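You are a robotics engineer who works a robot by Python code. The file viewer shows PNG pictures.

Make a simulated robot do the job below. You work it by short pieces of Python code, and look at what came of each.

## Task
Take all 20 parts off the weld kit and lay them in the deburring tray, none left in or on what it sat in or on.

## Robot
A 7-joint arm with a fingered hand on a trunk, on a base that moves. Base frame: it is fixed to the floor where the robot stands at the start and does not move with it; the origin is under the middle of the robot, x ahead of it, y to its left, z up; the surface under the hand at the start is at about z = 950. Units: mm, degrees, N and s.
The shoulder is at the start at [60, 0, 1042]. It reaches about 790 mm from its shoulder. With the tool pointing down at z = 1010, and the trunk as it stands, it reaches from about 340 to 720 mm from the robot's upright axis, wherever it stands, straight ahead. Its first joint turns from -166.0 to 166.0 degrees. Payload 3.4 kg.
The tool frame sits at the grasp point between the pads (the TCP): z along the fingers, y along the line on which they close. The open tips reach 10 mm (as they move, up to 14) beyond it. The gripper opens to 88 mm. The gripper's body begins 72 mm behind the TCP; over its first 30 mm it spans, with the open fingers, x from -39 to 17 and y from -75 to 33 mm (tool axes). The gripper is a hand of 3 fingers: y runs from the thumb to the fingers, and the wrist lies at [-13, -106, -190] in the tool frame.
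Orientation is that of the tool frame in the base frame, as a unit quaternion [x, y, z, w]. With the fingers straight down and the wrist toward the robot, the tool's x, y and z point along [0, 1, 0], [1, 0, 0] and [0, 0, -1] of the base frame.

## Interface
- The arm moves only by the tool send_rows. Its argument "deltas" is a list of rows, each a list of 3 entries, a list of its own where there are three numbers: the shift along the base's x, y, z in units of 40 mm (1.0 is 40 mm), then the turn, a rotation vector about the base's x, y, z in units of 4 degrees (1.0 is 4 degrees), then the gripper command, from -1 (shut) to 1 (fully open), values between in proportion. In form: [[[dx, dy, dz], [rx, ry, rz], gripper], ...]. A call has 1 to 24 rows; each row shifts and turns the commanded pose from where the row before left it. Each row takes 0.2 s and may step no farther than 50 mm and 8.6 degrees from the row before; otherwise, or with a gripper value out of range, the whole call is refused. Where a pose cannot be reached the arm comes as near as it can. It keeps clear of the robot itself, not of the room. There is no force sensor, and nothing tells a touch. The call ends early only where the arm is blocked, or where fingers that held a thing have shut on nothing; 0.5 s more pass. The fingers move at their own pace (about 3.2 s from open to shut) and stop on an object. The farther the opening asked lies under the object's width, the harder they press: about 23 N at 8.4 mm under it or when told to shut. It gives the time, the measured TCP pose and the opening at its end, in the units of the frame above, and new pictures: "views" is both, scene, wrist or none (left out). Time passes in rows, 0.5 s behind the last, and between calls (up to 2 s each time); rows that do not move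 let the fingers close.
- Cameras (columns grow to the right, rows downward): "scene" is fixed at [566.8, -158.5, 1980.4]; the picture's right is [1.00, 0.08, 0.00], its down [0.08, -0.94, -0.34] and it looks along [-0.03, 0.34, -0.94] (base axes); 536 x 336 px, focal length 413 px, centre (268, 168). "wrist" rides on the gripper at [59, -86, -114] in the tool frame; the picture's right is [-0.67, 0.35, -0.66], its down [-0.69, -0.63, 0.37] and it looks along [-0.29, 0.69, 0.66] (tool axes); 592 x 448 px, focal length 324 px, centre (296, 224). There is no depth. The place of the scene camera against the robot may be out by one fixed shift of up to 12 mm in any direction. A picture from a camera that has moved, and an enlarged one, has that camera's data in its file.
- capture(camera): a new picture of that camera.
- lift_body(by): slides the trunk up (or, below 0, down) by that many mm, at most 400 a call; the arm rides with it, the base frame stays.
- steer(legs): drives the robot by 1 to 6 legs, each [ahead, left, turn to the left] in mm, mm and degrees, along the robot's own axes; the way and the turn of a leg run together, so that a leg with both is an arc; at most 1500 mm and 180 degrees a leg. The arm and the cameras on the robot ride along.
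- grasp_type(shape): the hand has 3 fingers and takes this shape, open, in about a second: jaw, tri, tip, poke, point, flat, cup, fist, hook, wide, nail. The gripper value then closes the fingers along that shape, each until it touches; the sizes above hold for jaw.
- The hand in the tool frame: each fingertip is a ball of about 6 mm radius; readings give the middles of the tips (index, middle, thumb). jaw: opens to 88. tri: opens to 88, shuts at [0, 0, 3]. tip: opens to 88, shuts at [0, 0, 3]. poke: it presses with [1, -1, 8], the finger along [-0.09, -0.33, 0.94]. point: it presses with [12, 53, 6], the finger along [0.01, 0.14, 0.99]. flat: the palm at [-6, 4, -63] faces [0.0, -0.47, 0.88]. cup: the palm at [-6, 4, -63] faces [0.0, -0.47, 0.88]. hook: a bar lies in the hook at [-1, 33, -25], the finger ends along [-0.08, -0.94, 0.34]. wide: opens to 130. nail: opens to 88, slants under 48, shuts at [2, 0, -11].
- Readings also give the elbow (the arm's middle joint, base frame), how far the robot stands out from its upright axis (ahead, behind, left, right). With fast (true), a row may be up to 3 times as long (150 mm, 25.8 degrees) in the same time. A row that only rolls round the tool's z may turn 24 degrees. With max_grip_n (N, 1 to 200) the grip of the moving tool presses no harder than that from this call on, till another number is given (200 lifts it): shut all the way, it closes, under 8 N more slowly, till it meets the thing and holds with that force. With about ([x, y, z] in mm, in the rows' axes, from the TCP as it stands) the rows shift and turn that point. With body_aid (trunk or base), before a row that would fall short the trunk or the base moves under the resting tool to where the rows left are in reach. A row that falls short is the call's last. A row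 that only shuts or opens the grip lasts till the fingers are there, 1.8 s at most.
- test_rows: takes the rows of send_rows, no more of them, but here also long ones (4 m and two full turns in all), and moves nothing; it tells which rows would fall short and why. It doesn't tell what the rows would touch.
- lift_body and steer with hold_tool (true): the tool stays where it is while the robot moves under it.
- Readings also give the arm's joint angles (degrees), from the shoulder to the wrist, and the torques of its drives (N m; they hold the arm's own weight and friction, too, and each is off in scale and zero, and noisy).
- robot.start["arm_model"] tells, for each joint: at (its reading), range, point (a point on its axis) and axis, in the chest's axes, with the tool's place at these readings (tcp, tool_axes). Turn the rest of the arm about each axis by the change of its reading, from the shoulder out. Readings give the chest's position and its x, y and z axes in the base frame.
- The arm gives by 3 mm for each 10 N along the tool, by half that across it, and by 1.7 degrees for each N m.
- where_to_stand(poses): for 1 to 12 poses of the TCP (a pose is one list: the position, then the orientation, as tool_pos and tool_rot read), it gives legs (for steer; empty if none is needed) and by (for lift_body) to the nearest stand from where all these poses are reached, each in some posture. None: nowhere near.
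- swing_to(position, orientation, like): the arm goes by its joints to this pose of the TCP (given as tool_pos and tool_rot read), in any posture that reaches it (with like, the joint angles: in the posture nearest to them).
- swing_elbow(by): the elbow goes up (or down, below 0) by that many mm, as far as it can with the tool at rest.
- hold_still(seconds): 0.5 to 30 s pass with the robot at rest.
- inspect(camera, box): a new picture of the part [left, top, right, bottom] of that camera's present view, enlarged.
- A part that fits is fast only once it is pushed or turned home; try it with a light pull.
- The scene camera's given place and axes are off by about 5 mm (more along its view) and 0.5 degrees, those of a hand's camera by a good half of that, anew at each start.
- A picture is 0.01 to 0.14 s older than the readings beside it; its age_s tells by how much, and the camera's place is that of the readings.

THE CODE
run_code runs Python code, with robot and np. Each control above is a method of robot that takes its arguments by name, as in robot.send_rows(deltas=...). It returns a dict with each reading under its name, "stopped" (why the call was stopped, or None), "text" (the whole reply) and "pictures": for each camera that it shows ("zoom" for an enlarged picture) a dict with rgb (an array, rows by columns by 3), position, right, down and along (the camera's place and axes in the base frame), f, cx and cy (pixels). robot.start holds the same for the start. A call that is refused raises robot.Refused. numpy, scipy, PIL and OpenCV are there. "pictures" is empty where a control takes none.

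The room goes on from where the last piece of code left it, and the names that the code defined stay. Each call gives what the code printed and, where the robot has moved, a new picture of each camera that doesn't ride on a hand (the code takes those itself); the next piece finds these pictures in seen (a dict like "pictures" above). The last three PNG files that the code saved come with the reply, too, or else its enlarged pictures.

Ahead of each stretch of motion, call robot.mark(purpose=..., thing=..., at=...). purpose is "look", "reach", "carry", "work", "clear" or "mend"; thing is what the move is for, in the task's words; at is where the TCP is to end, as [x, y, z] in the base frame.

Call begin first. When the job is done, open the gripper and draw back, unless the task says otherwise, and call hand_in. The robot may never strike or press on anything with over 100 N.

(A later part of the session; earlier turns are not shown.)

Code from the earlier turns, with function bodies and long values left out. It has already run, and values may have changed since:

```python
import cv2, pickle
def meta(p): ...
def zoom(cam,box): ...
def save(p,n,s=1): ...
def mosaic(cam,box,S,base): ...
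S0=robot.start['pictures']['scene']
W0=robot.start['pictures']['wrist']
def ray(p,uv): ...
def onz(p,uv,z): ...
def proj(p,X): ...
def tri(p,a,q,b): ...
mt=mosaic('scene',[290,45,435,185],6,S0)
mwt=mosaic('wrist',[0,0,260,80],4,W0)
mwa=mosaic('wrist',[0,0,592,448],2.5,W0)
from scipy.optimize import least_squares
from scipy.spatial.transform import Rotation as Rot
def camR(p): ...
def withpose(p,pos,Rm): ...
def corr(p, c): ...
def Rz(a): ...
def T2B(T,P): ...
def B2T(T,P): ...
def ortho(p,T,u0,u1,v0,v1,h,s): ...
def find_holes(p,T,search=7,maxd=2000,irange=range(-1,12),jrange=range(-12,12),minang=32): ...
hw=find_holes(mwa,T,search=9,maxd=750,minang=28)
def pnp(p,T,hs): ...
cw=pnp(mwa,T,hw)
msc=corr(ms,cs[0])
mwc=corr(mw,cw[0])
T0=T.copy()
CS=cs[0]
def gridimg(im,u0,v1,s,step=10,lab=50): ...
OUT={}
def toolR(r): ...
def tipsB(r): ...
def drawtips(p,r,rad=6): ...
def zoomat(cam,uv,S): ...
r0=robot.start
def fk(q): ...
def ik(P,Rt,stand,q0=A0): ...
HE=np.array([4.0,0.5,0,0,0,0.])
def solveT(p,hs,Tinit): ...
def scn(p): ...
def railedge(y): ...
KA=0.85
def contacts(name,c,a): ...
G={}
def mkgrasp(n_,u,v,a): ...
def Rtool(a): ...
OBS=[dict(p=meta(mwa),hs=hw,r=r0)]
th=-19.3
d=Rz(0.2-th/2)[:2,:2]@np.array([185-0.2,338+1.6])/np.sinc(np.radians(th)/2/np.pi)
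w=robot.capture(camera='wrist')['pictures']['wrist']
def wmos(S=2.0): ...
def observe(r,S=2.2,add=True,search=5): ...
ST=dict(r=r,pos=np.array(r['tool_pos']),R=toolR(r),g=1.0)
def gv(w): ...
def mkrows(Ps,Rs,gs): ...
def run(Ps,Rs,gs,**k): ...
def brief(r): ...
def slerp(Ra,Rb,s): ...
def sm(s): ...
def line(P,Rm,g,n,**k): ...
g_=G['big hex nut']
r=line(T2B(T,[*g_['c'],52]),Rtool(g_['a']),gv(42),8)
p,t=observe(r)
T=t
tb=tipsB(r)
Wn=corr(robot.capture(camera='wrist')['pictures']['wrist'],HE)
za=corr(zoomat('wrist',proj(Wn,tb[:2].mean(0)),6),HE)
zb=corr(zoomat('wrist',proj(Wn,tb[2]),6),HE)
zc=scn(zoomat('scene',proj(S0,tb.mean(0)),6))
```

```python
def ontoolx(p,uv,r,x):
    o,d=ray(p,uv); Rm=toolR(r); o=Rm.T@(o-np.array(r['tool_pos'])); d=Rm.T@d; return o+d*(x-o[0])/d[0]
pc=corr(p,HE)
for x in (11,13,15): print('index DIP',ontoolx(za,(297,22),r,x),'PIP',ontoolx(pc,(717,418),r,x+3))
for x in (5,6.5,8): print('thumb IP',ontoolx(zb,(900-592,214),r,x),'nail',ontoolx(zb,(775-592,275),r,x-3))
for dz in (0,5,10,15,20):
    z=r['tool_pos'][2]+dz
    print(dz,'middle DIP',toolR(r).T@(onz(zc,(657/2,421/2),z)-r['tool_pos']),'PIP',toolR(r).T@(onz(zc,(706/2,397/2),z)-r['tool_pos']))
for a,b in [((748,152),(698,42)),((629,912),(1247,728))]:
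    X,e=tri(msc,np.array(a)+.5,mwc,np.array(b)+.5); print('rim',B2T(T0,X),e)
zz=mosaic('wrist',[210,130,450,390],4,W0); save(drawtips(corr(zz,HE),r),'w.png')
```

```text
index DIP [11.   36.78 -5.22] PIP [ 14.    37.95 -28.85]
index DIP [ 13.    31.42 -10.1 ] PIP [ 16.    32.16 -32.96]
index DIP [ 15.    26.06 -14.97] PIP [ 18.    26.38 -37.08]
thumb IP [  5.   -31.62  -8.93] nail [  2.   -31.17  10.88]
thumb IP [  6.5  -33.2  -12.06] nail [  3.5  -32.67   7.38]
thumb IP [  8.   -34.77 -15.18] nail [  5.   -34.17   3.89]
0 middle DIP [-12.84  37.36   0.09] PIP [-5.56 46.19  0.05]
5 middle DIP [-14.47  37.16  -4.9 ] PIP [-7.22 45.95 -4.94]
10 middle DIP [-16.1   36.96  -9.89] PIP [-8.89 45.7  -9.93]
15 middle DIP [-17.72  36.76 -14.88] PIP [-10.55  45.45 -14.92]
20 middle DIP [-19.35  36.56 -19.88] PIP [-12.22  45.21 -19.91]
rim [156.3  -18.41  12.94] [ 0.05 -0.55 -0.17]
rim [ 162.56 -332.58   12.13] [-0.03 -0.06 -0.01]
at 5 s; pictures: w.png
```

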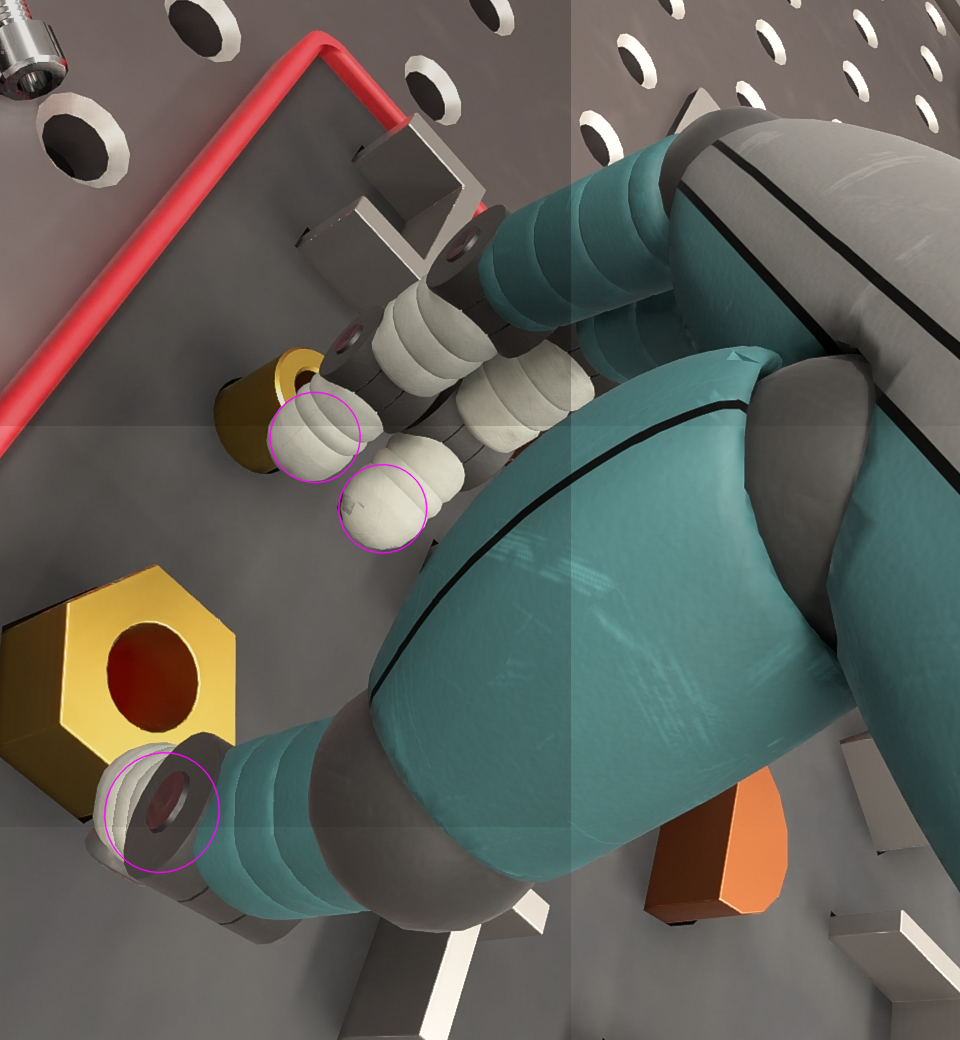

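```python
HG=25.0
def sync(k=1.0):
    r=ST['r']; ST['pos']=ST['pos']+k*(np.array(r['tool_pos'])-ST['pos']); ST['R']=slerp(ST['R'],toolR(r),k)
def wz(r,S=2.6):
    p=corr(zoomat('wrist',(275,275),S),HE); return drawtips(p,r)
def sz(r,S=6):
    p=scn(zoomat('scene',proj(scn(S0),r['tool_pos']),S)); return cv2.resize(p['rgb'],None,fx=448/336,fy=448/336,interpolation=cv2.INTER_CUBIC)
sync()
r=line(T2B(T,[*g_['c'],HG]),Rtool(g_['a']),gv(37),3); brief(r)
p,t=observe(r)
save(np.hstack([wz(r),sz(r)]),'a.png')
```

```text
t 5.7 pos err [-1.79  0.4  -0.58] rot err [ 0.24 -0.1  -0.08] w 37.2 [[4.9, 23.8, 3.0], [-8.8, 23.6, 2.9], [0.1, -25.3, 2.5]] [-2.0, -1.6, -11.6, 124.0, 29.0, 25.2, -43.2] [-515.0, 75.0]
holes 10 T [614.64 219.65 950.76  -9.17] rms 0.36 tool err [-0.66 -0.23  0.22]
at 6 s; pictures: scene, a.png
```

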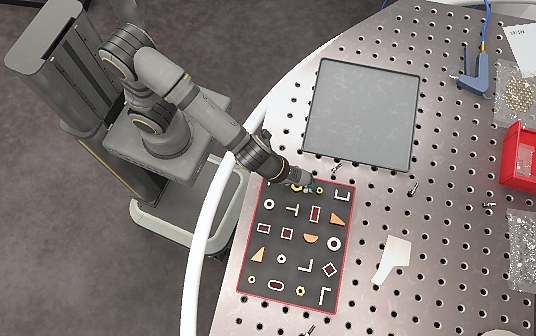

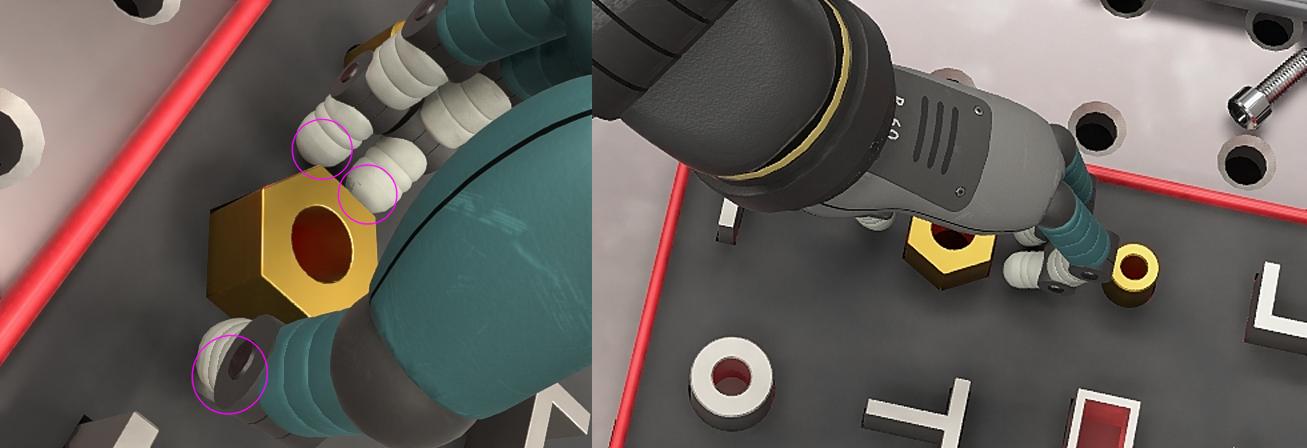

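```python
RTC=toolR(r0).T@camR(W0); PTC=toolR(r0).T@(W0['position']-np.array(r0['tool_pos'])); print(PTC)
def toolfrom(p):
    Rm=camR(p)@RTC.T; return p['position']-Rm@PTC,Rm
for o in OBS:
    P_,R_=toolfrom(o['p']); print(P_,o['r']['tool_pos'],np.degrees(Rot.from_matrix(R_@toolR(o['r']).T).as_rotvec()))
print(ST['pos'])
c=robot.capture(camera='wrist'); print({k:v for k,v in c.items() if k!='pictures'})
ORDER=['big hex nut','channel','brass bush 1','angle 1','gusset 1','long tube','tee','bush 26','ring 32','half round','square tube','rect tube','diamond tube','angle 2','bush 20','gusset 2','angle 3','small hex nut','oval tube','brass bush 2']
PL={}
def R2(a): return Rz(a)[:2,:2]
for row in range(5):
    ns=ORDER[row*4:row*4+4]; v=310-55*row; u=[218,226,232,232,232][row]
    gap=(u-30-sum(G[n]['ext'][3]-G[n]['ext'][2] for n in ns))/3
    for n in ns:
        e=G[n]['ext']; c_=np.array([u-e[3],v-(e[0]+e[1])/2]); u-=e[3]-e[2]+gap
        PL[n]=dict(c=R2(KA)@(c_-[0,55])+[0,55],a=KA)
    print(row,gap,[PL[n]['c'].round() for n in ns])
def footprint(c,a,w):
    h=w/2+6; pts=[(5,h,6),(-9,h,6),(0,-h,6),(5.5,h+10,7),(-9.5,h+10,7),(-1,-h-5,7.5)]
    return [(c+R2(a)@[y,x],rr) for x,y,rr in pts]
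def placed(n): return (OUT[n]-G[n]['c'])@R2(PL[n]['a']-G[n]['a']).T+PL[n]['c']
stand=[183,338,-19.2,1042]
for i,n in enumerate(ORDER):
    f=footprint(G[n]['c'],G[n]['a'],G[n]['w']+12); d1=min([np.linalg.norm(OUT[m]-c_,axis=1).min()-rr for m in ORDER[i+1:] for c_,rr in f]+[99])
    f=footprint(PL[n]['c'],PL[n]['a'],G[n]['w']+10); d2=min([np.linalg.norm(placed(m)-c_,axis=1).min()-rr for m in ORDER[:i] for c_,rr in f]+[99])
    q,e=ik(T2B(T,[*PL[n]['c'],70]),Rtool(PL[n]['a']),stand)
    print(n,round(d1,1),round(d2,1),q.round(),round(e,1))
```

```text
[  60.2  -86.6 -114.2]
[ 465.6  -12.3 1175.7] [465.6, -12.3, 1175.7] [ 0. -0.  0.]
[ 618.04  172.12 1176.41] [618.0, 172.0, 1175.6] [-0.1  -0.07 -0.03]
[ 618.42  165.91 1004.66] [619.2, 166.1, 1004.4] [-0.03  0.12  0.06]
[616.97 166.31 975.6 ] [615.6, 166.9, 975.4] [-0.1   0.12  0.14]
[617.39 166.5  975.98]
{'stopped': None, 'text': 'taken', 'taken': ''}
0 26.74653492956557 [array([201., 315.]), array([143., 314.]), array([ 90., 313.]), array([ 29., 307.])]
1 32.64211694170685 [array([212., 260.]), array([157., 258.]), array([100., 256.]), array([ 39., 257.])]
2 32.89138861031173 [array([214., 205.]), array([157., 204.]), array([103., 203.]), array([ 43., 203.])]
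3 34.84844578239487 [array([219., 150.]), array([169., 148.]), array([ 96., 148.]), array([ 41., 147.])]
4 42.81566921523131 [array([215.,  93.]), array([160.,  94.]), array([98., 93.]), array([36., 92.])]
big hex nut 8.9 99 [-37.  61.   7.  22. -25.  65.  32.] 0.0
channel 8.3 -1.4 [-35.  38.  11.  62. -33.  52.  45.] 0.0
brass bush 1 30.0 0.7 [-39.  26.   9.  80. -34.  47.  52.] 0.0
angle 1 31.4 23.6 [-41.  15.  10.  96. -36.  45.  60.] 0.0
gusset 1 4.6 33.3 [-31.  51.   6.  40. -22.  56.  29.] 0.0
long tube 9.2 6.1 [-30.  34.   8.  68. -27.  47.  38.] 0.0
tee 6.6 4.5 [-38.  21.   1.  87. -26.  41.  42.] 0.0
bush 26 32.3 6.6 [-35.  10.   9. 102. -32.  40.  52.] 0.0
ring 32 2.0 29.8 [-24.  44.   7.  52. -20.  50.  25.] 0.0
half round 11.1 6.6 [-28.  28.   2.  76. -19.  41.  29.] 0.0
square tube 6.8 4.8 [-32.  17.   0.  93. -21.  37.  34.] 0.0
rect tube 34.7 4.8 [-35.   5.   0. 108. -25.  36.  41.] 0.0
diamond tube 8.5 34.0 [-19.  41.   4.  57. -13.  46.  16.] 0.0
angle 2 27.9 6.7 [-22.  27.   0.  78. -11.  39.  18.] 0.0
bush 20 14.3 8.5 [-24.  12.   0. 100. -15.  34.  24.] 0.0
gusset 2 31.5 10.7 [-27.   0.   0. 113. -18.  32.  28.] 0.0
angle 3 13.3 31.5 [-15.  37.   0.  63.  -4.  43.   6.] 0.0
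small hex nut 12.8 15.1 [-16.  23.   0.  84.  -5.  36.   8.] 0.0
oval tube 41.5 14.9 [-16.  10.   0. 102.  -6.  32.  10.] 0.0
brass bush 2 99 16.6 [-17.  -3.   0. 117.  -8.  30.  12.] 0.0
at 6 s; pictures: none, as the robot has not moved
```

```python
for row in range(5):
    ns=ORDER[row*4:row*4+4]; v=304-53*row; u=[214,226,234,238,238][row]
    gap=(u-28-sum(G[n]['ext'][3]-G[n]['ext'][2] for n in ns))/3
    for k,n in enumerate(ns):
        e=G[n]['ext']; c_=np.array([u-e[3],v-(e[0]+e[1])/2]); u-=e[3]-e[2]+([33,32,14,0][k] if row==0 else gap)
        PL[n]=dict(c=R2(KA)@(c_-[0,55])+[0,55],a=KA)
def arc(P1,R1,up,H,down,v0=5,v1=2.5,acc=11,vmax=47,wmax=8.2):
    P0=ST['pos'];R0=ST['R'];P1=np.array(P1,float);Z=np.array([0,0,1.])
    top=max(P0[2],P1[2])+H; A=np.r_[P0[:2],top];B=np.r_[P1[:2],top]; L=np.linalg.norm(B-A); d=(B-A)/L; b=min(110,L/2)
    s=np.linspace(0,1,120)[1:,None]; bez=lambda a,c,e:(1-s)**2*a+2*s*(1-s)*c+s*s*e; lin=lambda a,e:a+(e-a)*s
    pts=np.vstack([P0[None],lin(P0,P0+up*Z),bez(P0+up*Z,A,A+b*d),lin(A+b*d,B-b*d),bez(B-b*d,B,P1+down*Z),lin(P1+down*Z,P1)])
    pts=pts[np.r_[True,np.linalg.norm(np.diff(pts,axis=0),axis=1)>1e-6]]
    ds=np.linalg.norm(np.diff(pts,axis=0),axis=1); S=np.r_[0,np.cumsum(ds)]
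    x=np.clip((S-up-4)/(S[-1]-up-down-8),0,1); rate=np.minimum(1,np.minimum(x,1-x)/0.1); pr=np.r_[0,np.cumsum(rate[1:]*ds)]; pr/=pr[-1]
    ang=np.degrees(np.linalg.norm(Rot.from_matrix(R1@R0.T).as_rotvec()))
    v=np.minimum(vmax,wmax/np.maximum(1e-9,np.gradient(pr,S)*ang)); v[0]=v0; v[-1]=v1
    for i in range(1,len(v)): v[i]=min(v[i],np.sqrt(v[i-1]**2+2*acc*ds[i-1]))
    for i in range(len(v)-2,-1,-1): v[i]=min(v[i],np.sqrt(v[i+1]**2+2*(acc if S[-1]-S[i]>down else 0.55*acc)*ds[i]))
    t=np.r_[0,np.cumsum(ds*2/(v[1:]+v[:-1]))]; n=int(np.ceil(t[-1])); tt=np.arange(1,n+1)*t[-1]/n
    Ps=np.stack([np.interp(tt,t,pts[:,k]) for k in range(3)],1)
    return list(Ps),[slerp(R0,R1,np.interp(a,t,pr)) for a in tt]
def grip(g,n=1,**k): return run([ST['pos']]*n,[ST['R']]*n,[g]*n,**k)
n='big hex nut'
r=grip(-1,max_grip_n=12); brief(r)
save(np.hstack([wz(r),sz(r)]),'a.png')
Ps,Rs=arc(T2B(T,[*PL[n]['c'],HG+3]),Rtool(PL[n]['a']),20,58,22,v0=3,acc=10)
rows=mkrows(Ps,Rs,[-1]*len(Ps)); print(np.array([x[0]+x[1] for x in rows])*[40,40,40,4,4,4]); print(robot.test_rows(deltas=rows)['text'])
```

```text
t 7.3 pos err [-1.69  0.4  -0.58] rot err [ 0.24 -0.1  -0.08] w 21.3 [[4.9, 16.0, 3.4], [-9.7, 17.1, 3.1], [0.1, -17.9, 1.9]] [-2.0, -1.6, -11.6, 124.0, 29.1, 25.2, -43.2] [-515.0, 75.0]
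[[  0.     0.     7.4    0.     0.     0.  ]
 [  0.15   0.21  16.47  -0.     0.     0.  ]
 [  8.36  11.29  20.37  -0.     0.     0.  ]
 [ 19.26  26.01  11.77  -0.     0.     0.  ]
 [ 25.45  34.38   4.59  -0.     0.     0.  ]
 [ 26.65  35.99   0.4   -0.     0.     0.  ]
 [ 26.65  36.     0.    -0.     0.     0.  ]
 [ 26.65  36.     0.    -0.     0.     0.  ]
 [ 26.65  36.     0.    -0.     0.     0.  ]
 [ 26.65  36.    -0.26  -0.     0.     0.  ]
 [ 24.78  33.48  -3.51  -0.     0.     0.  ]
 [ 18.83  25.43  -8.67  -0.     0.     0.  ]
 [ 10.23  13.83 -15.67  -0.     0.     0.  ]
 [  0.89   1.2  -15.13  -0.     0.     0.  ]
 [  0.     0.    -9.87   0.     0.     0.  ]
 [  0.     0.    -4.88   0.     0.     0.  ]]
every row is in reach
fingertips at the last pose, as now bent (base frame): [[874.0, 495.0, 975.0], [873.0, 481.0, 976.0], [840.0, 495.0, 977.0]]
at 7 s; pictures: scene, a.png
```

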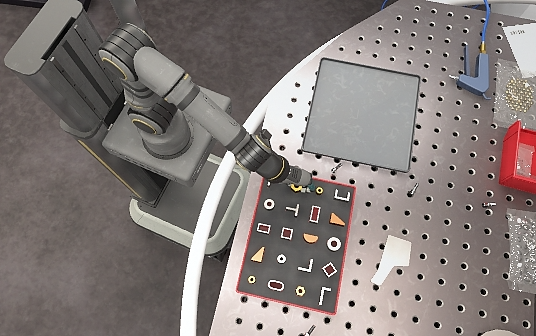

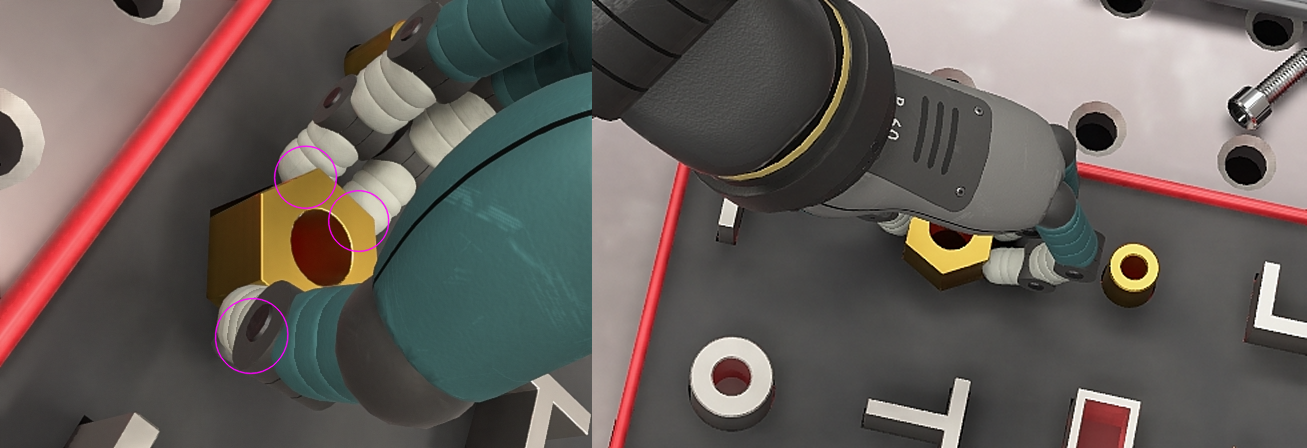

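```python
HP=HG+0.5
def carry(n):
    P=T2B(T,[*PL[n]['c'],HP]); robot.mark(purpose='carry',thing=LBL(n)+' to the deburring tray',at=P.tolist())
    Ps,Rs=arc(P,Rtool(PL[n]['a']),22,58,22,v0=1.5,v1=1.5,acc=8)
    assert len(Ps)<=24,len(Ps)
    return run(Ps,Rs,[-1]*len(Ps))
def LBL(n): return 'part (%s)'%n.rstrip('0123456789 ')
r=carry(n); brief(r)
p,t=observe(r)
save(np.hstack([wz(r),sz(r)]),'a.png')
def kitview(): return gridimg(ortho(scn(mosaic('scene',[226,158,368,326],4,S0)),T,-90,175,-350,-5,27.5,2.4),-90,-5,2.4,step=50)
def trayview(): return gridimg(ortho(scn(mosaic('scene',[285,40,440,190],4,S0)),T,-20,305,25,370,27.5,2.4),-20,370,2.4,step=50)
def both(): save(np.hstack([kitview(),trayview()]),'b.png')
both()
```

```text
t 11.7 pos err [ 0.12 -0.22 -1.58] rot err [ 0.07 -0.09 -0.  ] w 20.5 [[4.9, 16.0, 3.4], [-9.7, 17.1, 3.1], [0.1, -17.9, 1.9]] [-36.7, 52.9, 3.7, 44.5, -24.4, 51.1, 37.5] [-515.0, 75.0]
holes 11 T [613.89 219.41 951.48  -9.12] rms 0.4 tool err [ 1.03 -0.42 -0.49]
at 12 s; pictures: scene, a.png, b.png
```

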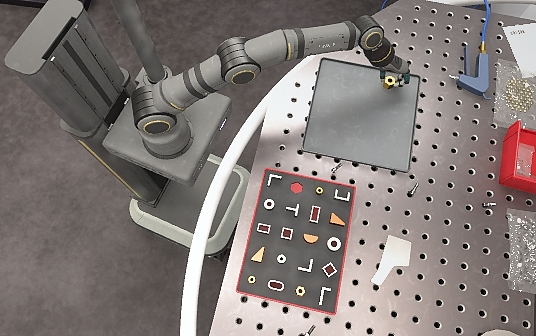

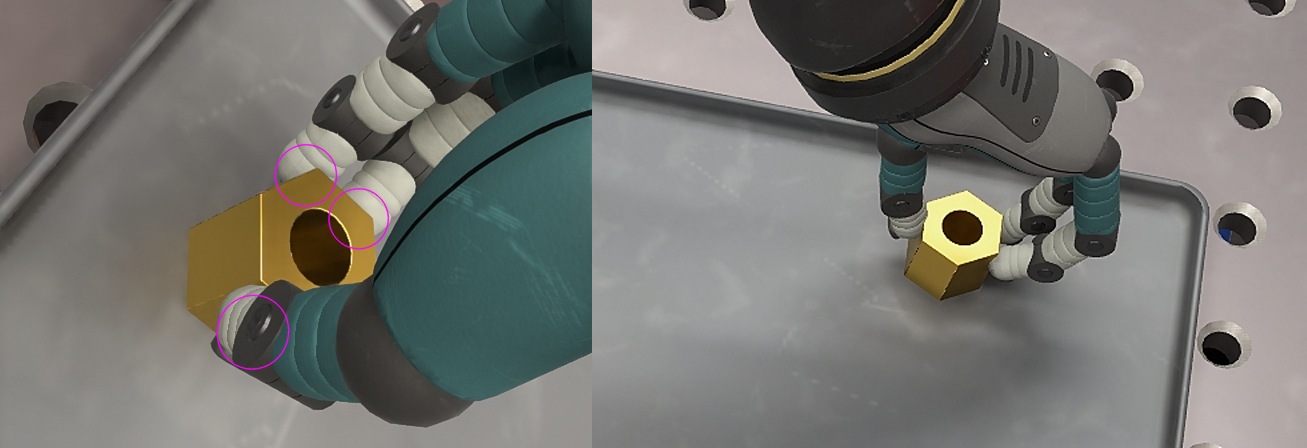

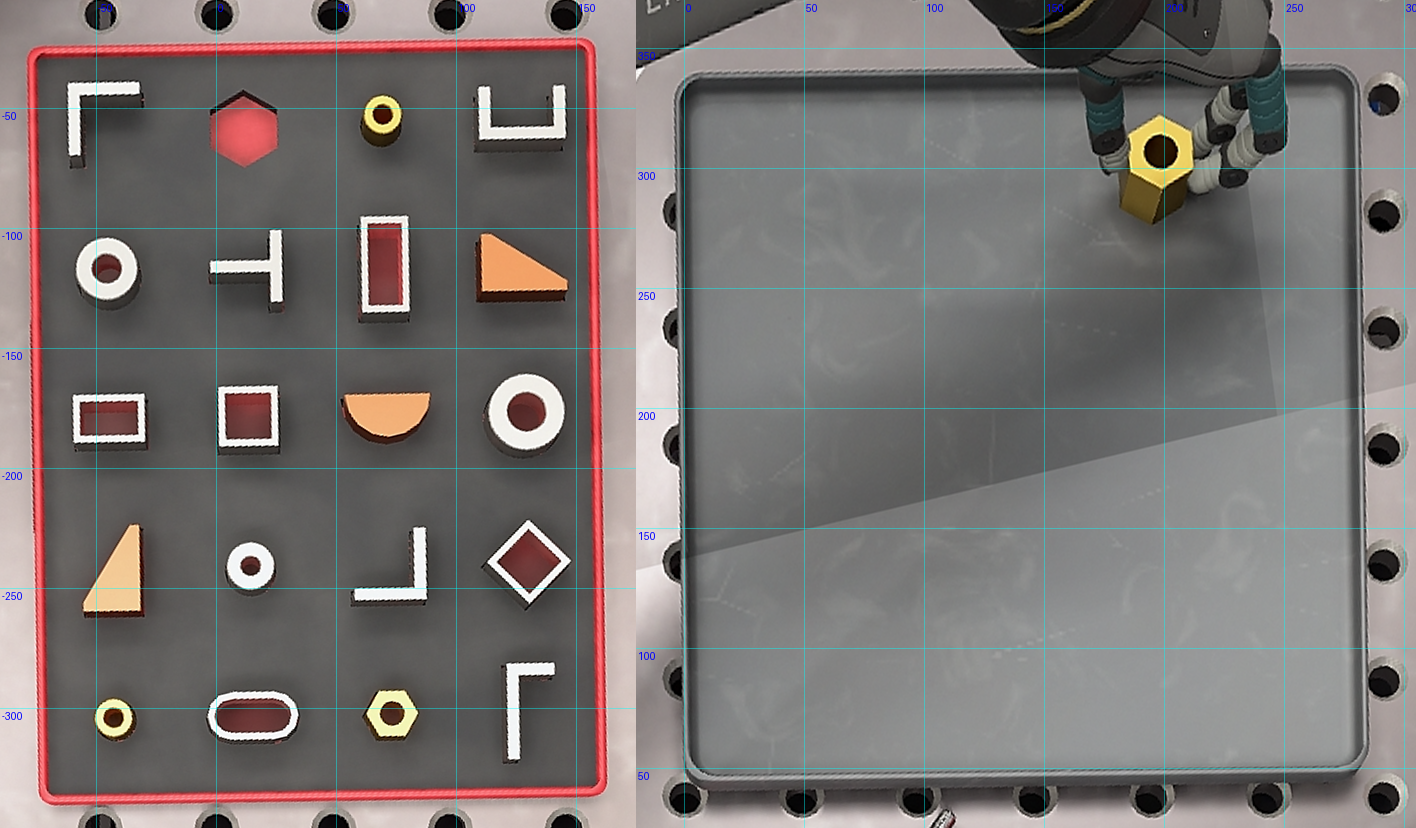

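```python
cc=pnp(p,T,OBS[-1]['hs']); print(cc); pw=corr(p,cc[0])
ps=scn(mosaic('scene',[345,60,425,120],6,S0))
def hp(im): 
    g=im.astype(np.float32).mean(2); return np.clip(cv2.GaussianBlur(g,(0,0),2)-cv2.GaussianBlur(g,(0,0),8),-2,2)
a=ortho(pw,T,120,290,270,360,3,4); b=ortho(ps,T,120,290,270,360,3,4)
enh=lambda x:np.clip(128+hp(x)*50,0,255).astype(np.uint8)
save(np.vstack([np.hstack([a,b]),np.repeat(np.hstack([enh(a),enh(b)])[...,None],3,2)]),'a.png')
mt0=corr(mt,CS); mwt0=corr(mwt,cw[0])
for h in np.arange(0,6.1,0.5):
    A_=hp(ortho(mt0,T0,25,120,66,90,h,4));B_=hp(ortho(mwt0,T0,25,120,66,90,h,4))
    print(h,round(np.corrcoef(A_.ravel(),B_.ravel())[0,1],3),end='; ')
zw=corr(zoomat('wrist',(275,275),2.6),cc[0]); zs=scn(zoomat('scene',proj(scn(S0),r['tool_pos']),6))
k=336/448
X,e=tri(zs,((966-592)*k,190*k),zw,(261,192)); print(B2T(T,X),e)
X2,e=tri(zs,((962-592)*k,228*k),zw,(320,247)); print(B2T(T,X2),e)
for hh in (22,23,24,25,26): print(hh,proj(zw,X-[0,0,hh]))
def tooltab(o):
    c=pnp(o['p'],T,o['hs'])[0]; q=corr(corr(o['p'],c),-HE); P_,R_=toolfrom(q); return B2T(T,P_)
PTC=np.mean([toolR(o['r']).T@(o['p']['position']-np.array(o['r']['tool_pos'])) for o in OBS],0); print(PTC)
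print(tooltab(OBS[-2]),G[n]['c'],tooltab(OBS[-1]),PL[n]['c'])
```

```text
(array([ 5.19,  0.41,  1.12, -0.08, -0.19,  0.17]), np.float64(0.09319181620424649), np.float64(0.04801026259835339))
0.0 -0.009; 0.5 0.005; 1.0 0.026; 1.5 0.065; 2.0 0.111; 2.5 0.163; 3.0 0.208; 3.5 0.237; 4.0 0.243; 4.5 0.222; 5.0 0.175; 5.5 0.115; 6.0 0.055; [197.91 321.92  28.19] [-0.22 -0.08 -0.11]
[198.5  306.59  27.55] [0.04 0.01 0.02]
22 [194.29 225.27]
23 [191.54 226.64]
24 [188.82 228.  ]
25 [186.12 229.35]
26 [183.44 230.68]
[  60.14  -86.37 -114.73]
[ 10.54 -52.35  24.3 ] [ 11.84 -51.8 ] [198.32 307.74  24.36] [197.32 308.65]
at 12 s; pictures: a.png
```

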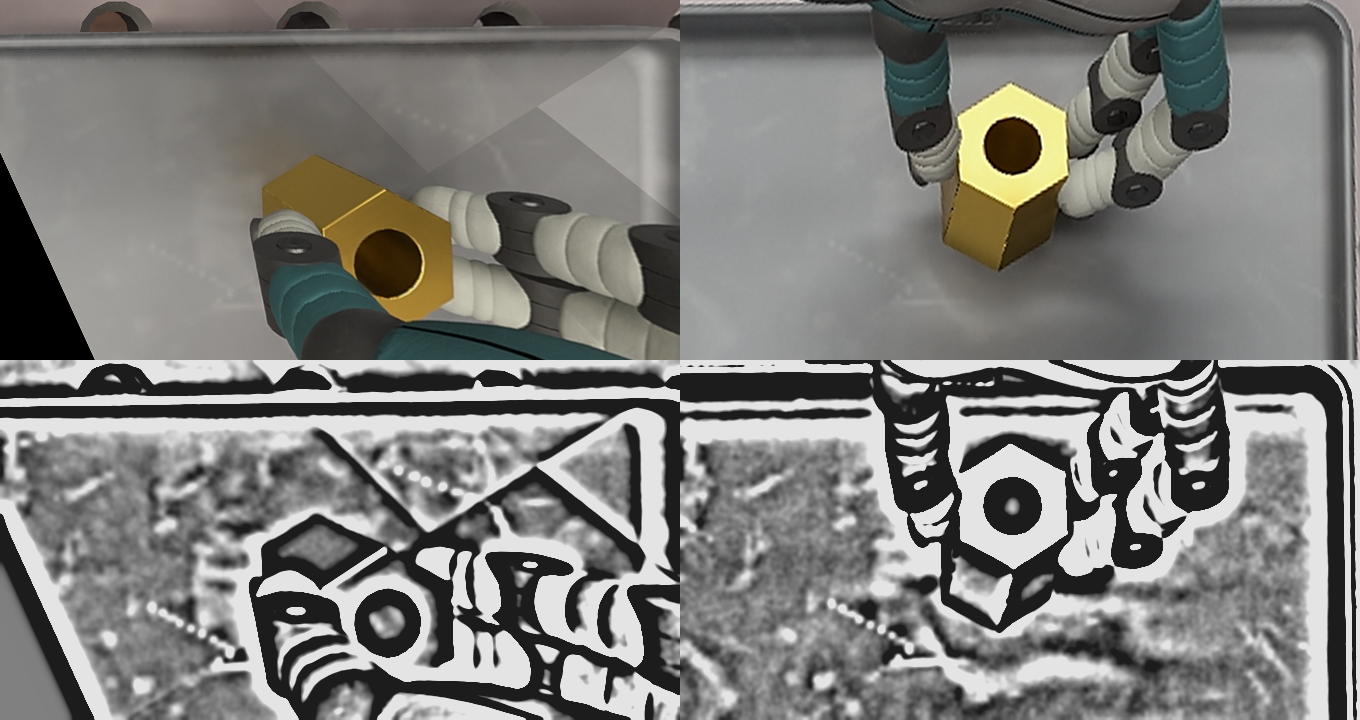

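```python
OFF=np.array([0,0.6,0.3])
def release(n,extra=9):
    robot.mark(purpose='clear',thing=LBL(n)+' in the deburring tray',at=ST['pos'].tolist())
    return grip(gv(max(14,G[n]['w']+extra)))
def reach(n,extra=12):
    P=T2B(T,np.array([*G[n]['c'],HG])+OFF); robot.mark(purpose='reach',thing=LBL(n)+' on the weld kit',at=P.tolist())
    Ps,Rs=arc(P,Rtool(G[n]['a']),20,52,26,v0=3,v1=2,acc=10)
    assert len(Ps)<=24,len(Ps)
    return run(Ps,Rs,[ST['g']]*3+[gv(G[n]['w']+extra)]*(len(Ps)-3))
def wzo(r,n,S=2.6):
    p=corr(zoomat('wrist',(275,275),S),HE); im=p['rgb'].copy()
    X=T2B(T,np.c_[OUT[n],np.full(len(OUT[n]),27.5)])
    cv2.polylines(im,[np.round((proj(p,X)-.5)*8).astype(np.int32)],True,(0,255,0),1,cv2.LINE_AA,3); return im
def check(r,c):
    p,t=observe(r)
    if t is not None: print('   tool - aim',tooltab(OBS[-1])-np.array([*c,HG]))
r=release(n); brief(r)
n='channel'; r=reach(n); brief(r); check(r,G[n]['c'])
save(np.hstack([wzo(r,n),sz(r)]),'a.png')
```

```text
t 12.9 pos err [ 0.32 -0.52 -1.48] rot err [ 0.07 -0.09 -0.08] w 34.4 [[5.3, 23.7, 4.0], [-8.3, 23.9, 2.6], [0.0, -24.9, 2.8]] [-36.6, 53.0, 3.7, 44.5, -24.4, 51.1, 37.4] [-515.0, 75.0]
t 16.3 pos err [-1.55 -0.76  0.22] rot err [ 0.15 -0.17 -0.08] w 45.8 [[4.4, 29.7, 4.3], [-9.1, 29.0, 2.7], [-0.4, -30.1, 3.0]] [15.2, 21.2, 13.3, 95.6, 9.4, 28.0, -21.8] [-515.0, 75.0]
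holes 12 T [615.66 220.55 950.92  -9.12] rms 0.62 tool err [-1.56 -1.62  0.06]
   tool - aim [-1.67 -1.08  0.56]
at 16 s; pictures: scene, a.png
```

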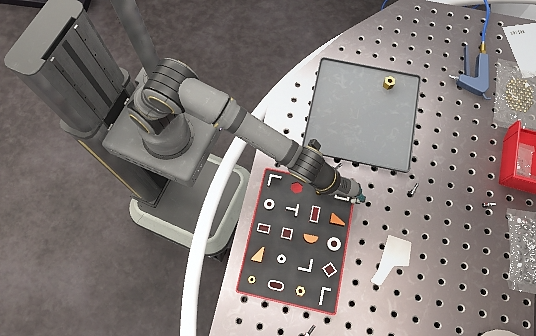

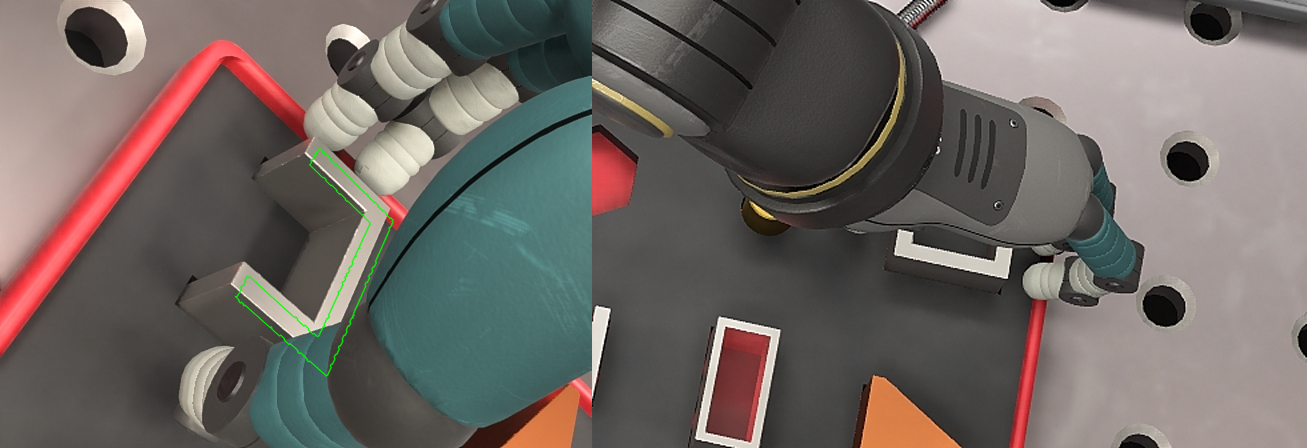

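```python
OFF=np.array([1.2,1.2,0.2])
LOG=[]
def close(n,f=12):
    r=grip(-1,max_grip_n=f); w=G[n]['w']; print(n,'closed',r['width'],'of',round(w,1),r['fingertips'])
    LOG.append(wz(r))
    if not (w-7.5<r['width']<w+2): raise RuntimeError('width')
    return r
def put(n):
    w0=ST['r']['width']; r=carry(n); print('  set down',r['t'],r['width'],np.array(r['tool_pos'])-ST['pos'],r['joint angles']); LOG.append(wz(r))
    if abs(r['width']-w0)>2.5: raise RuntimeError('slip')
    return release(n)
def show(r,n):
    ims=[cv2.resize(x,(444,336),interpolation=cv2.INTER_AREA) for x in LOG]; LOG.clear()
    if ims:
        while len(ims)>4 and len(ims)%4: ims.append(ims[0]*0)
        save(np.vstack([np.hstack(ims[i:i+4]) for i in range(0,len(ims),4)]),'log.png')
    tv=cv2.resize(trayview(),(422,448),interpolation=cv2.INTER_AREA)
    save(np.hstack([wzo(r,n),sz(r),tv]),'a.png')
def step(n):
    close(n); put(n); m=ORDER[ORDER.index(n)+1]
    r=reach(m); print('at',m); brief(r); check(r,G[m]['c']); return m
try: n=step(n)
finally: show(ST['r'],n)
```

```text
channel closed 31.9 of 35.8 [[5.5, 20.2, 2.8], [-9.7, 22.1, 3.5], [0.5, -21.7, 2.5]]
  set down 21.3 31.1 [-1.96  0.53 -0.38] [-37.8, 35.4, 5.7, 73.7, -32.0, 42.1, 49.1]
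at brass bush 1
t 25.9 pos err [-0.45 -0.79  0.12] rot err [ 0.32 -0.02  0.24] w 25.1 [[5.3, 18.2, 3.0], [-8.9, 18.0, 3.1], [0.5, -18.9, 2.3]] [11.5, 10.0, 5.2, 110.2, 23.0, 26.1, -35.3] [-515.0, 75.0]
holes 11 T [613.9  220.05 951.35  -9.2 ] rms 0.55 tool err [ 0.16 -0.59 -0.37]
   tool - aim [ 1.3  -0.63  0.77]
at 26 s; pictures: scene, log.png, a.png
```

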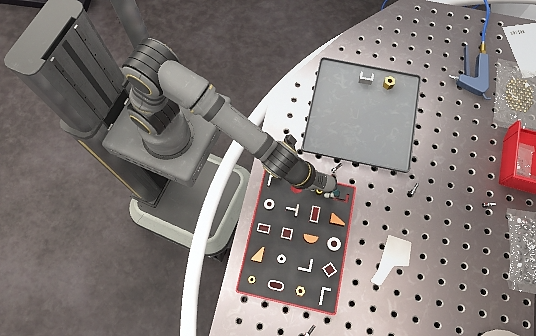

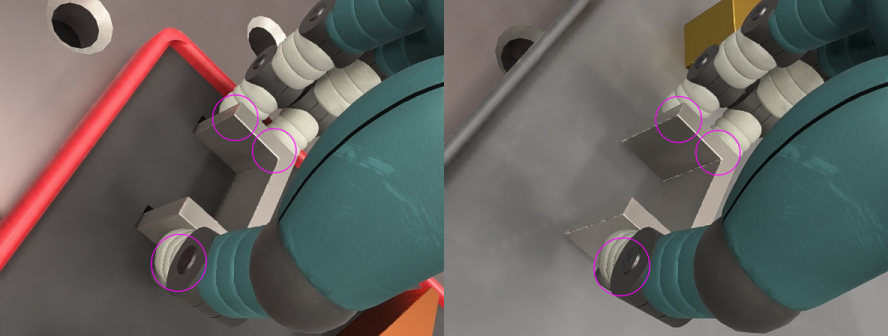

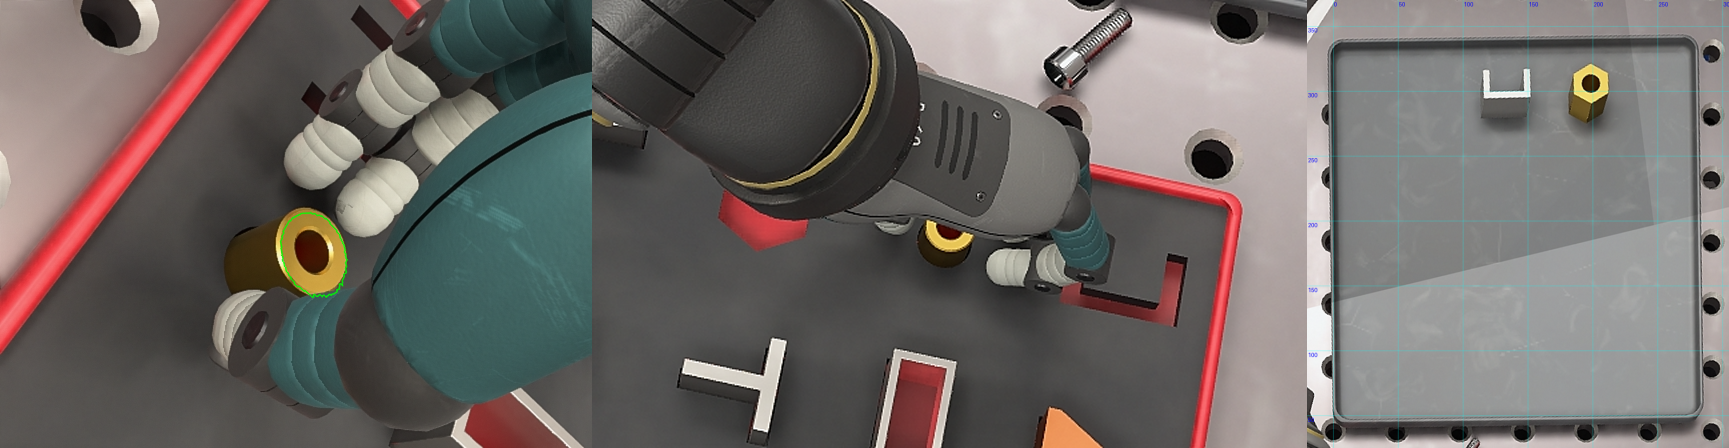

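```python
OFF=np.array([0.8,1.3,0.0])
G['angle 1']['c']=G['angle 1']['c']+[0,-0.8]
try: n=step(n)
finally: show(ST['r'],n)
```

```text
brass bush 1 closed 6.5 of 13.2 [[4.5, 7.4, 4.4], [-8.8, 7.6, 2.4], [0.0, -13.6, 2.6]]
  set down 31.1 4.2 [-0.58 -0.32  0.52] [-34.4, 24.6, 14.1, 90.7, -41.7, 40.4, 61.2]
at angle 1
t 36.2 pos err [-1.39 -2.44  0.92] rot err [ 0.31 -0.19  0.24] w 15.2 [[5.9, 14.6, 3.8], [-9.7, 14.5, 3.4], [0.1, -14.8, 3.3]] [-20.5, -18.4, -33.7, 137.0, 12.8, 25.3, -35.8] [-515.0, 75.0]
holes 9 T [615.51 218.97 951.01  -9.22] rms 0.49 tool err [-1.59  0.39 -0.03]
   tool - aim [-0.27 -0.82  0.81]
at 36 s; pictures: scene, log.png, a.png
```

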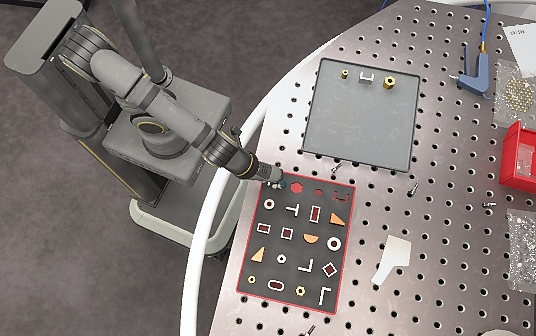

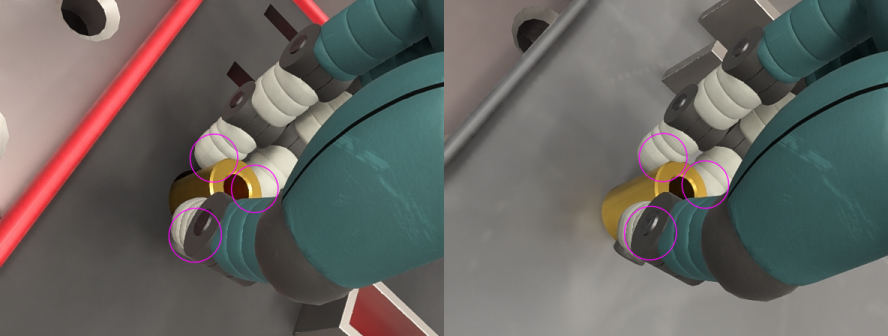

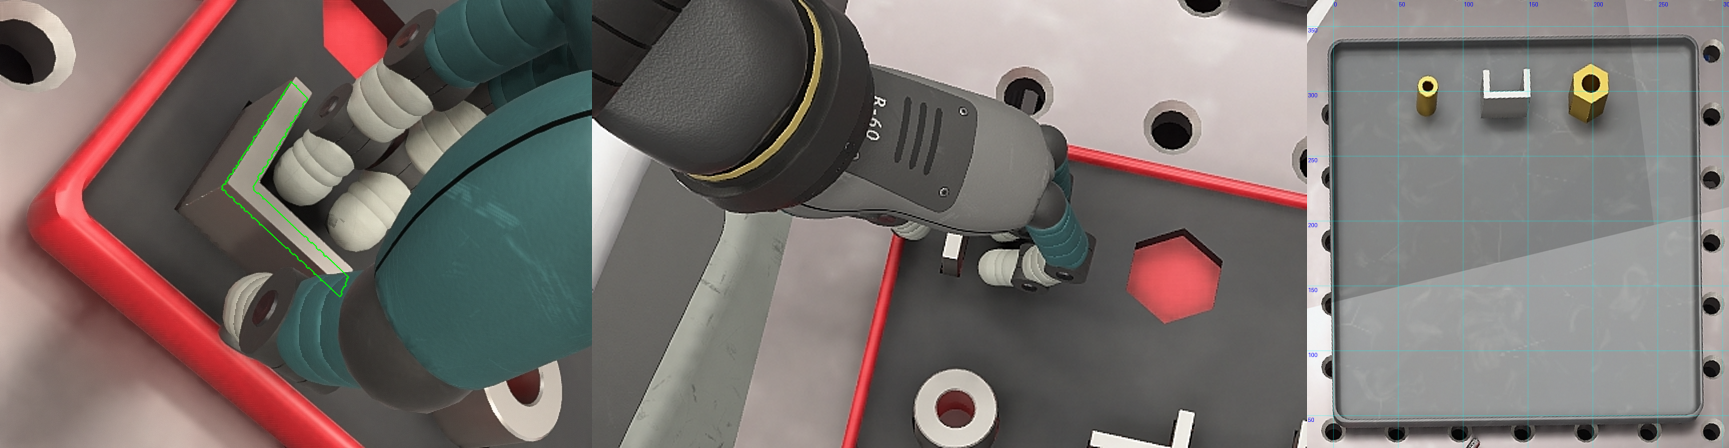

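```python
r=close(n,10); save(np.hstack([wzo(r,n),sz(r)]),'a.png')
```

```text
angle 1 closed 0.1 of 4.6 [[5.0, 4.5, 3.6], [-9.3, 5.7, 2.7], [0.2, -7.9, 1.9]]
at 38 s; pictures: scene, a.png
```

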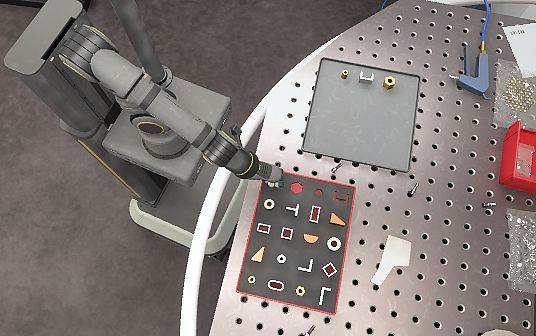

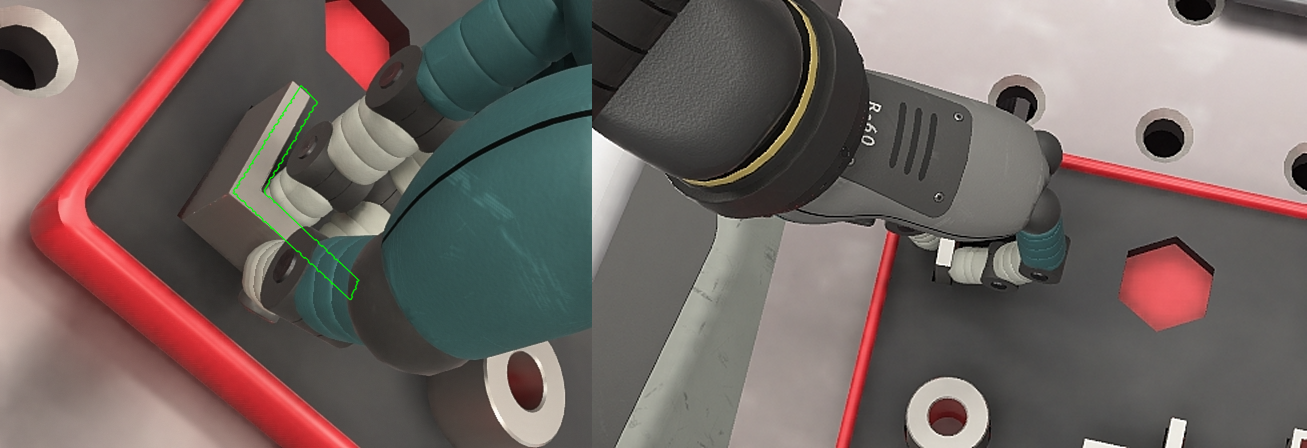

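```python
from scipy.spatial import cKDTree
OUT0={k:v.copy() for k,v in OUT.items()}; G0={k:dict(v) for k,v in G.items()}; KC=np.array([42.,-177.]); KIT=np.zeros(3)
def kitT(k,P): return (np.asarray(P)-KC)@R2(k[2]).T+KC+k[:2]
def trackkit(left,verbose=True):
    global KIT,OKIM
    OKIM=ortho(scn(mosaic('scene',[222,156,372,330],4,S0)),T,-105,190,-365,5,27.5,4)
    m=((OKIM[...,0]>165)&(OKIM[...,1]>112)).astype(np.uint8)
    cs_=cv2.findContours(m,cv2.RETR_CCOMP,cv2.CHAIN_APPROX_NONE)
    E=np.vstack([c[:,0] for c,h in zip(cs_[0],cs_[1][0]) if h[3]<0 and 1000<cv2.contourArea(c)<20000])
    E=np.stack([-105+(E[:,0]+.5)/4,5-(E[:,1]+.5)/4],1); tr=cKDTree(E)
    P=np.vstack([OUT0[k][::4] for k in left]); k=KIT.copy()
    for fs in (3,1,0.3): k=least_squares(lambda k:tr.query(kitT(k,P))[0],k,loss='cauchy',f_scale=fs,diff_step=None,jac=lambda k:np.stack([(tr.query(kitT(k+d,P))[0]-tr.query(kitT(k-d,P))[0])/(2*d.sum()) for d in np.diag([.15,.15,.08])],1)).x
    res={q:round(float(np.median(tr.query(kitT(k,OUT0[q]))[0])),1) for q in left}
    if verbose: print('kit',k,'misfit',{q:v for q,v in res.items() if v>0.4})
    if np.min(list(res.values()))>0.5: raise RuntimeError('kit not found')
    KIT=k
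    for q in left:
        OUT[q]=kitT(k,OUT0[q]); G[q]['c']=kitT(k,G0[q]['c']); G[q]['a']=G0[q]['a']+k[2]
    return k
trackkit(ORDER[4:]); save(gridimg(OKIM,-105,5,4,step=50),'b.png',0.6)
save(np.hstack([wzo(r,n),sz(r)]),'a.png')
```

```text
kit [-0.   -0.06 -0.  ] misfit {'half round': 0.5}
at 38 s; pictures: b.png, a.png
```

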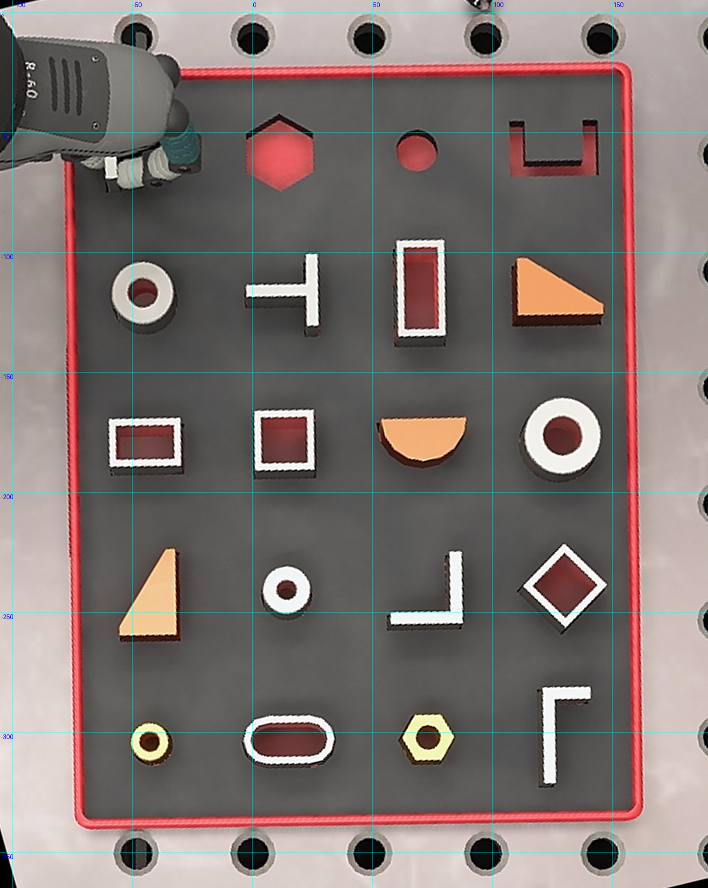

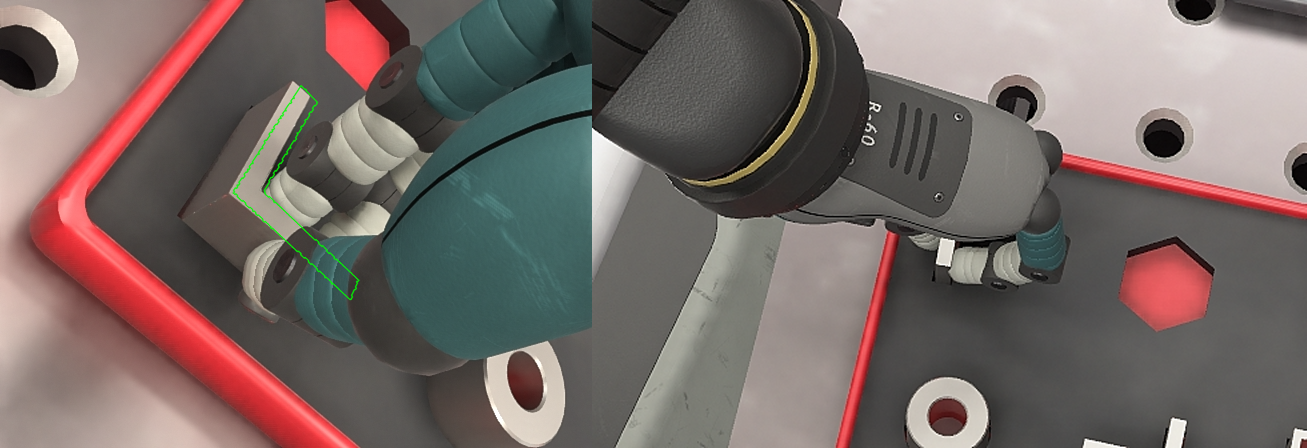

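```python
try:
    r=carry(n); brief(r)
finally:
    save(np.hstack([wz(ST['r']),sz(ST['r'])]),'a.png')
trackkit(ORDER[4:])
m='gusset 1'
Ps,Rs=arc(T2B(T,np.array([*G[m]['c'],HG])+OFF),Rtool(G[m]['a']),20,52,26,v0=3,v1=2,acc=10); print(len(Ps))
print(robot.test_rows(deltas=mkrows(Ps,Rs,[-1]*len(Ps)))['text'])
```

```text
t 41.1 pos err [-0.6  -0.55 -1.68] rot err [ 0.31 -0.19  0.41] w 0.1 [[3.1, 3.7, 4.5], [-9.3, 4.8, 4.0], [-1.0, -7.1, 3.6]] [-22.5, 17.9, 30.5, 102.5, -50.0, 41.6, 71.2] [-515.0, 75.0]
kit [-0.   -0.06 -0.  ] misfit {'half round': 0.5}
20
every row is in reach
fingertips at the last pose, as now bent (base frame): [[723.0, 77.0, 972.0], [712.0, 81.0, 972.0], [724.0, 90.0, 973.0]]
at 41 s; pictures: scene, a.png
```

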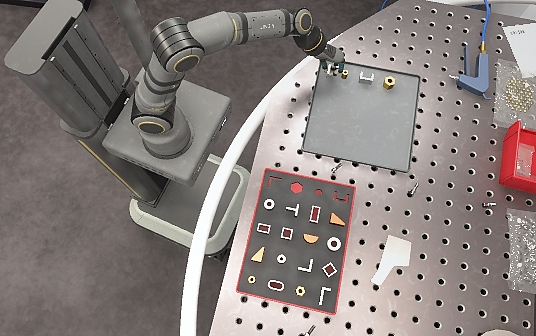

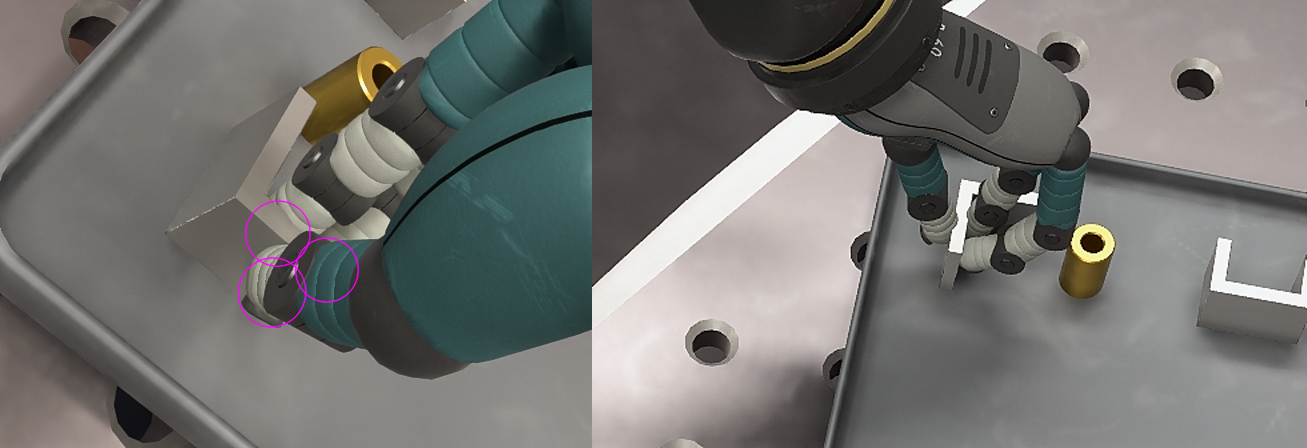

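```python
try:
    release(n); n='gusset 1'; OFF_=OFF.copy(); OFF=np.array([0.5,1.2,0.3]); r=reach(n,14); OFF=OFF_; brief(r); check(r,G[n]['c'])
finally: show(ST['r'],n)
```

```text
t 47.0 pos err [ 0.27 -1.74  0.52] rot err [-0.02 -0.11  0.42] w 25.6 [[5.5, 19.4, 5.0], [-10.0, 20.9, 3.2], [0.1, -20.7, 3.1]] [-3.2, 48.6, 2.3, 51.7, -38.0, 87.6, 104.1] [-515.0, 75.0]
holes 6 T [612.96 219.3  949.59  -9.22] rms 0.03 tool err [0.92 0.28 1.39]
   tool - aim [1.9  0.14 5.24]
at 47 s; pictures: scene, log.png, a.png
```

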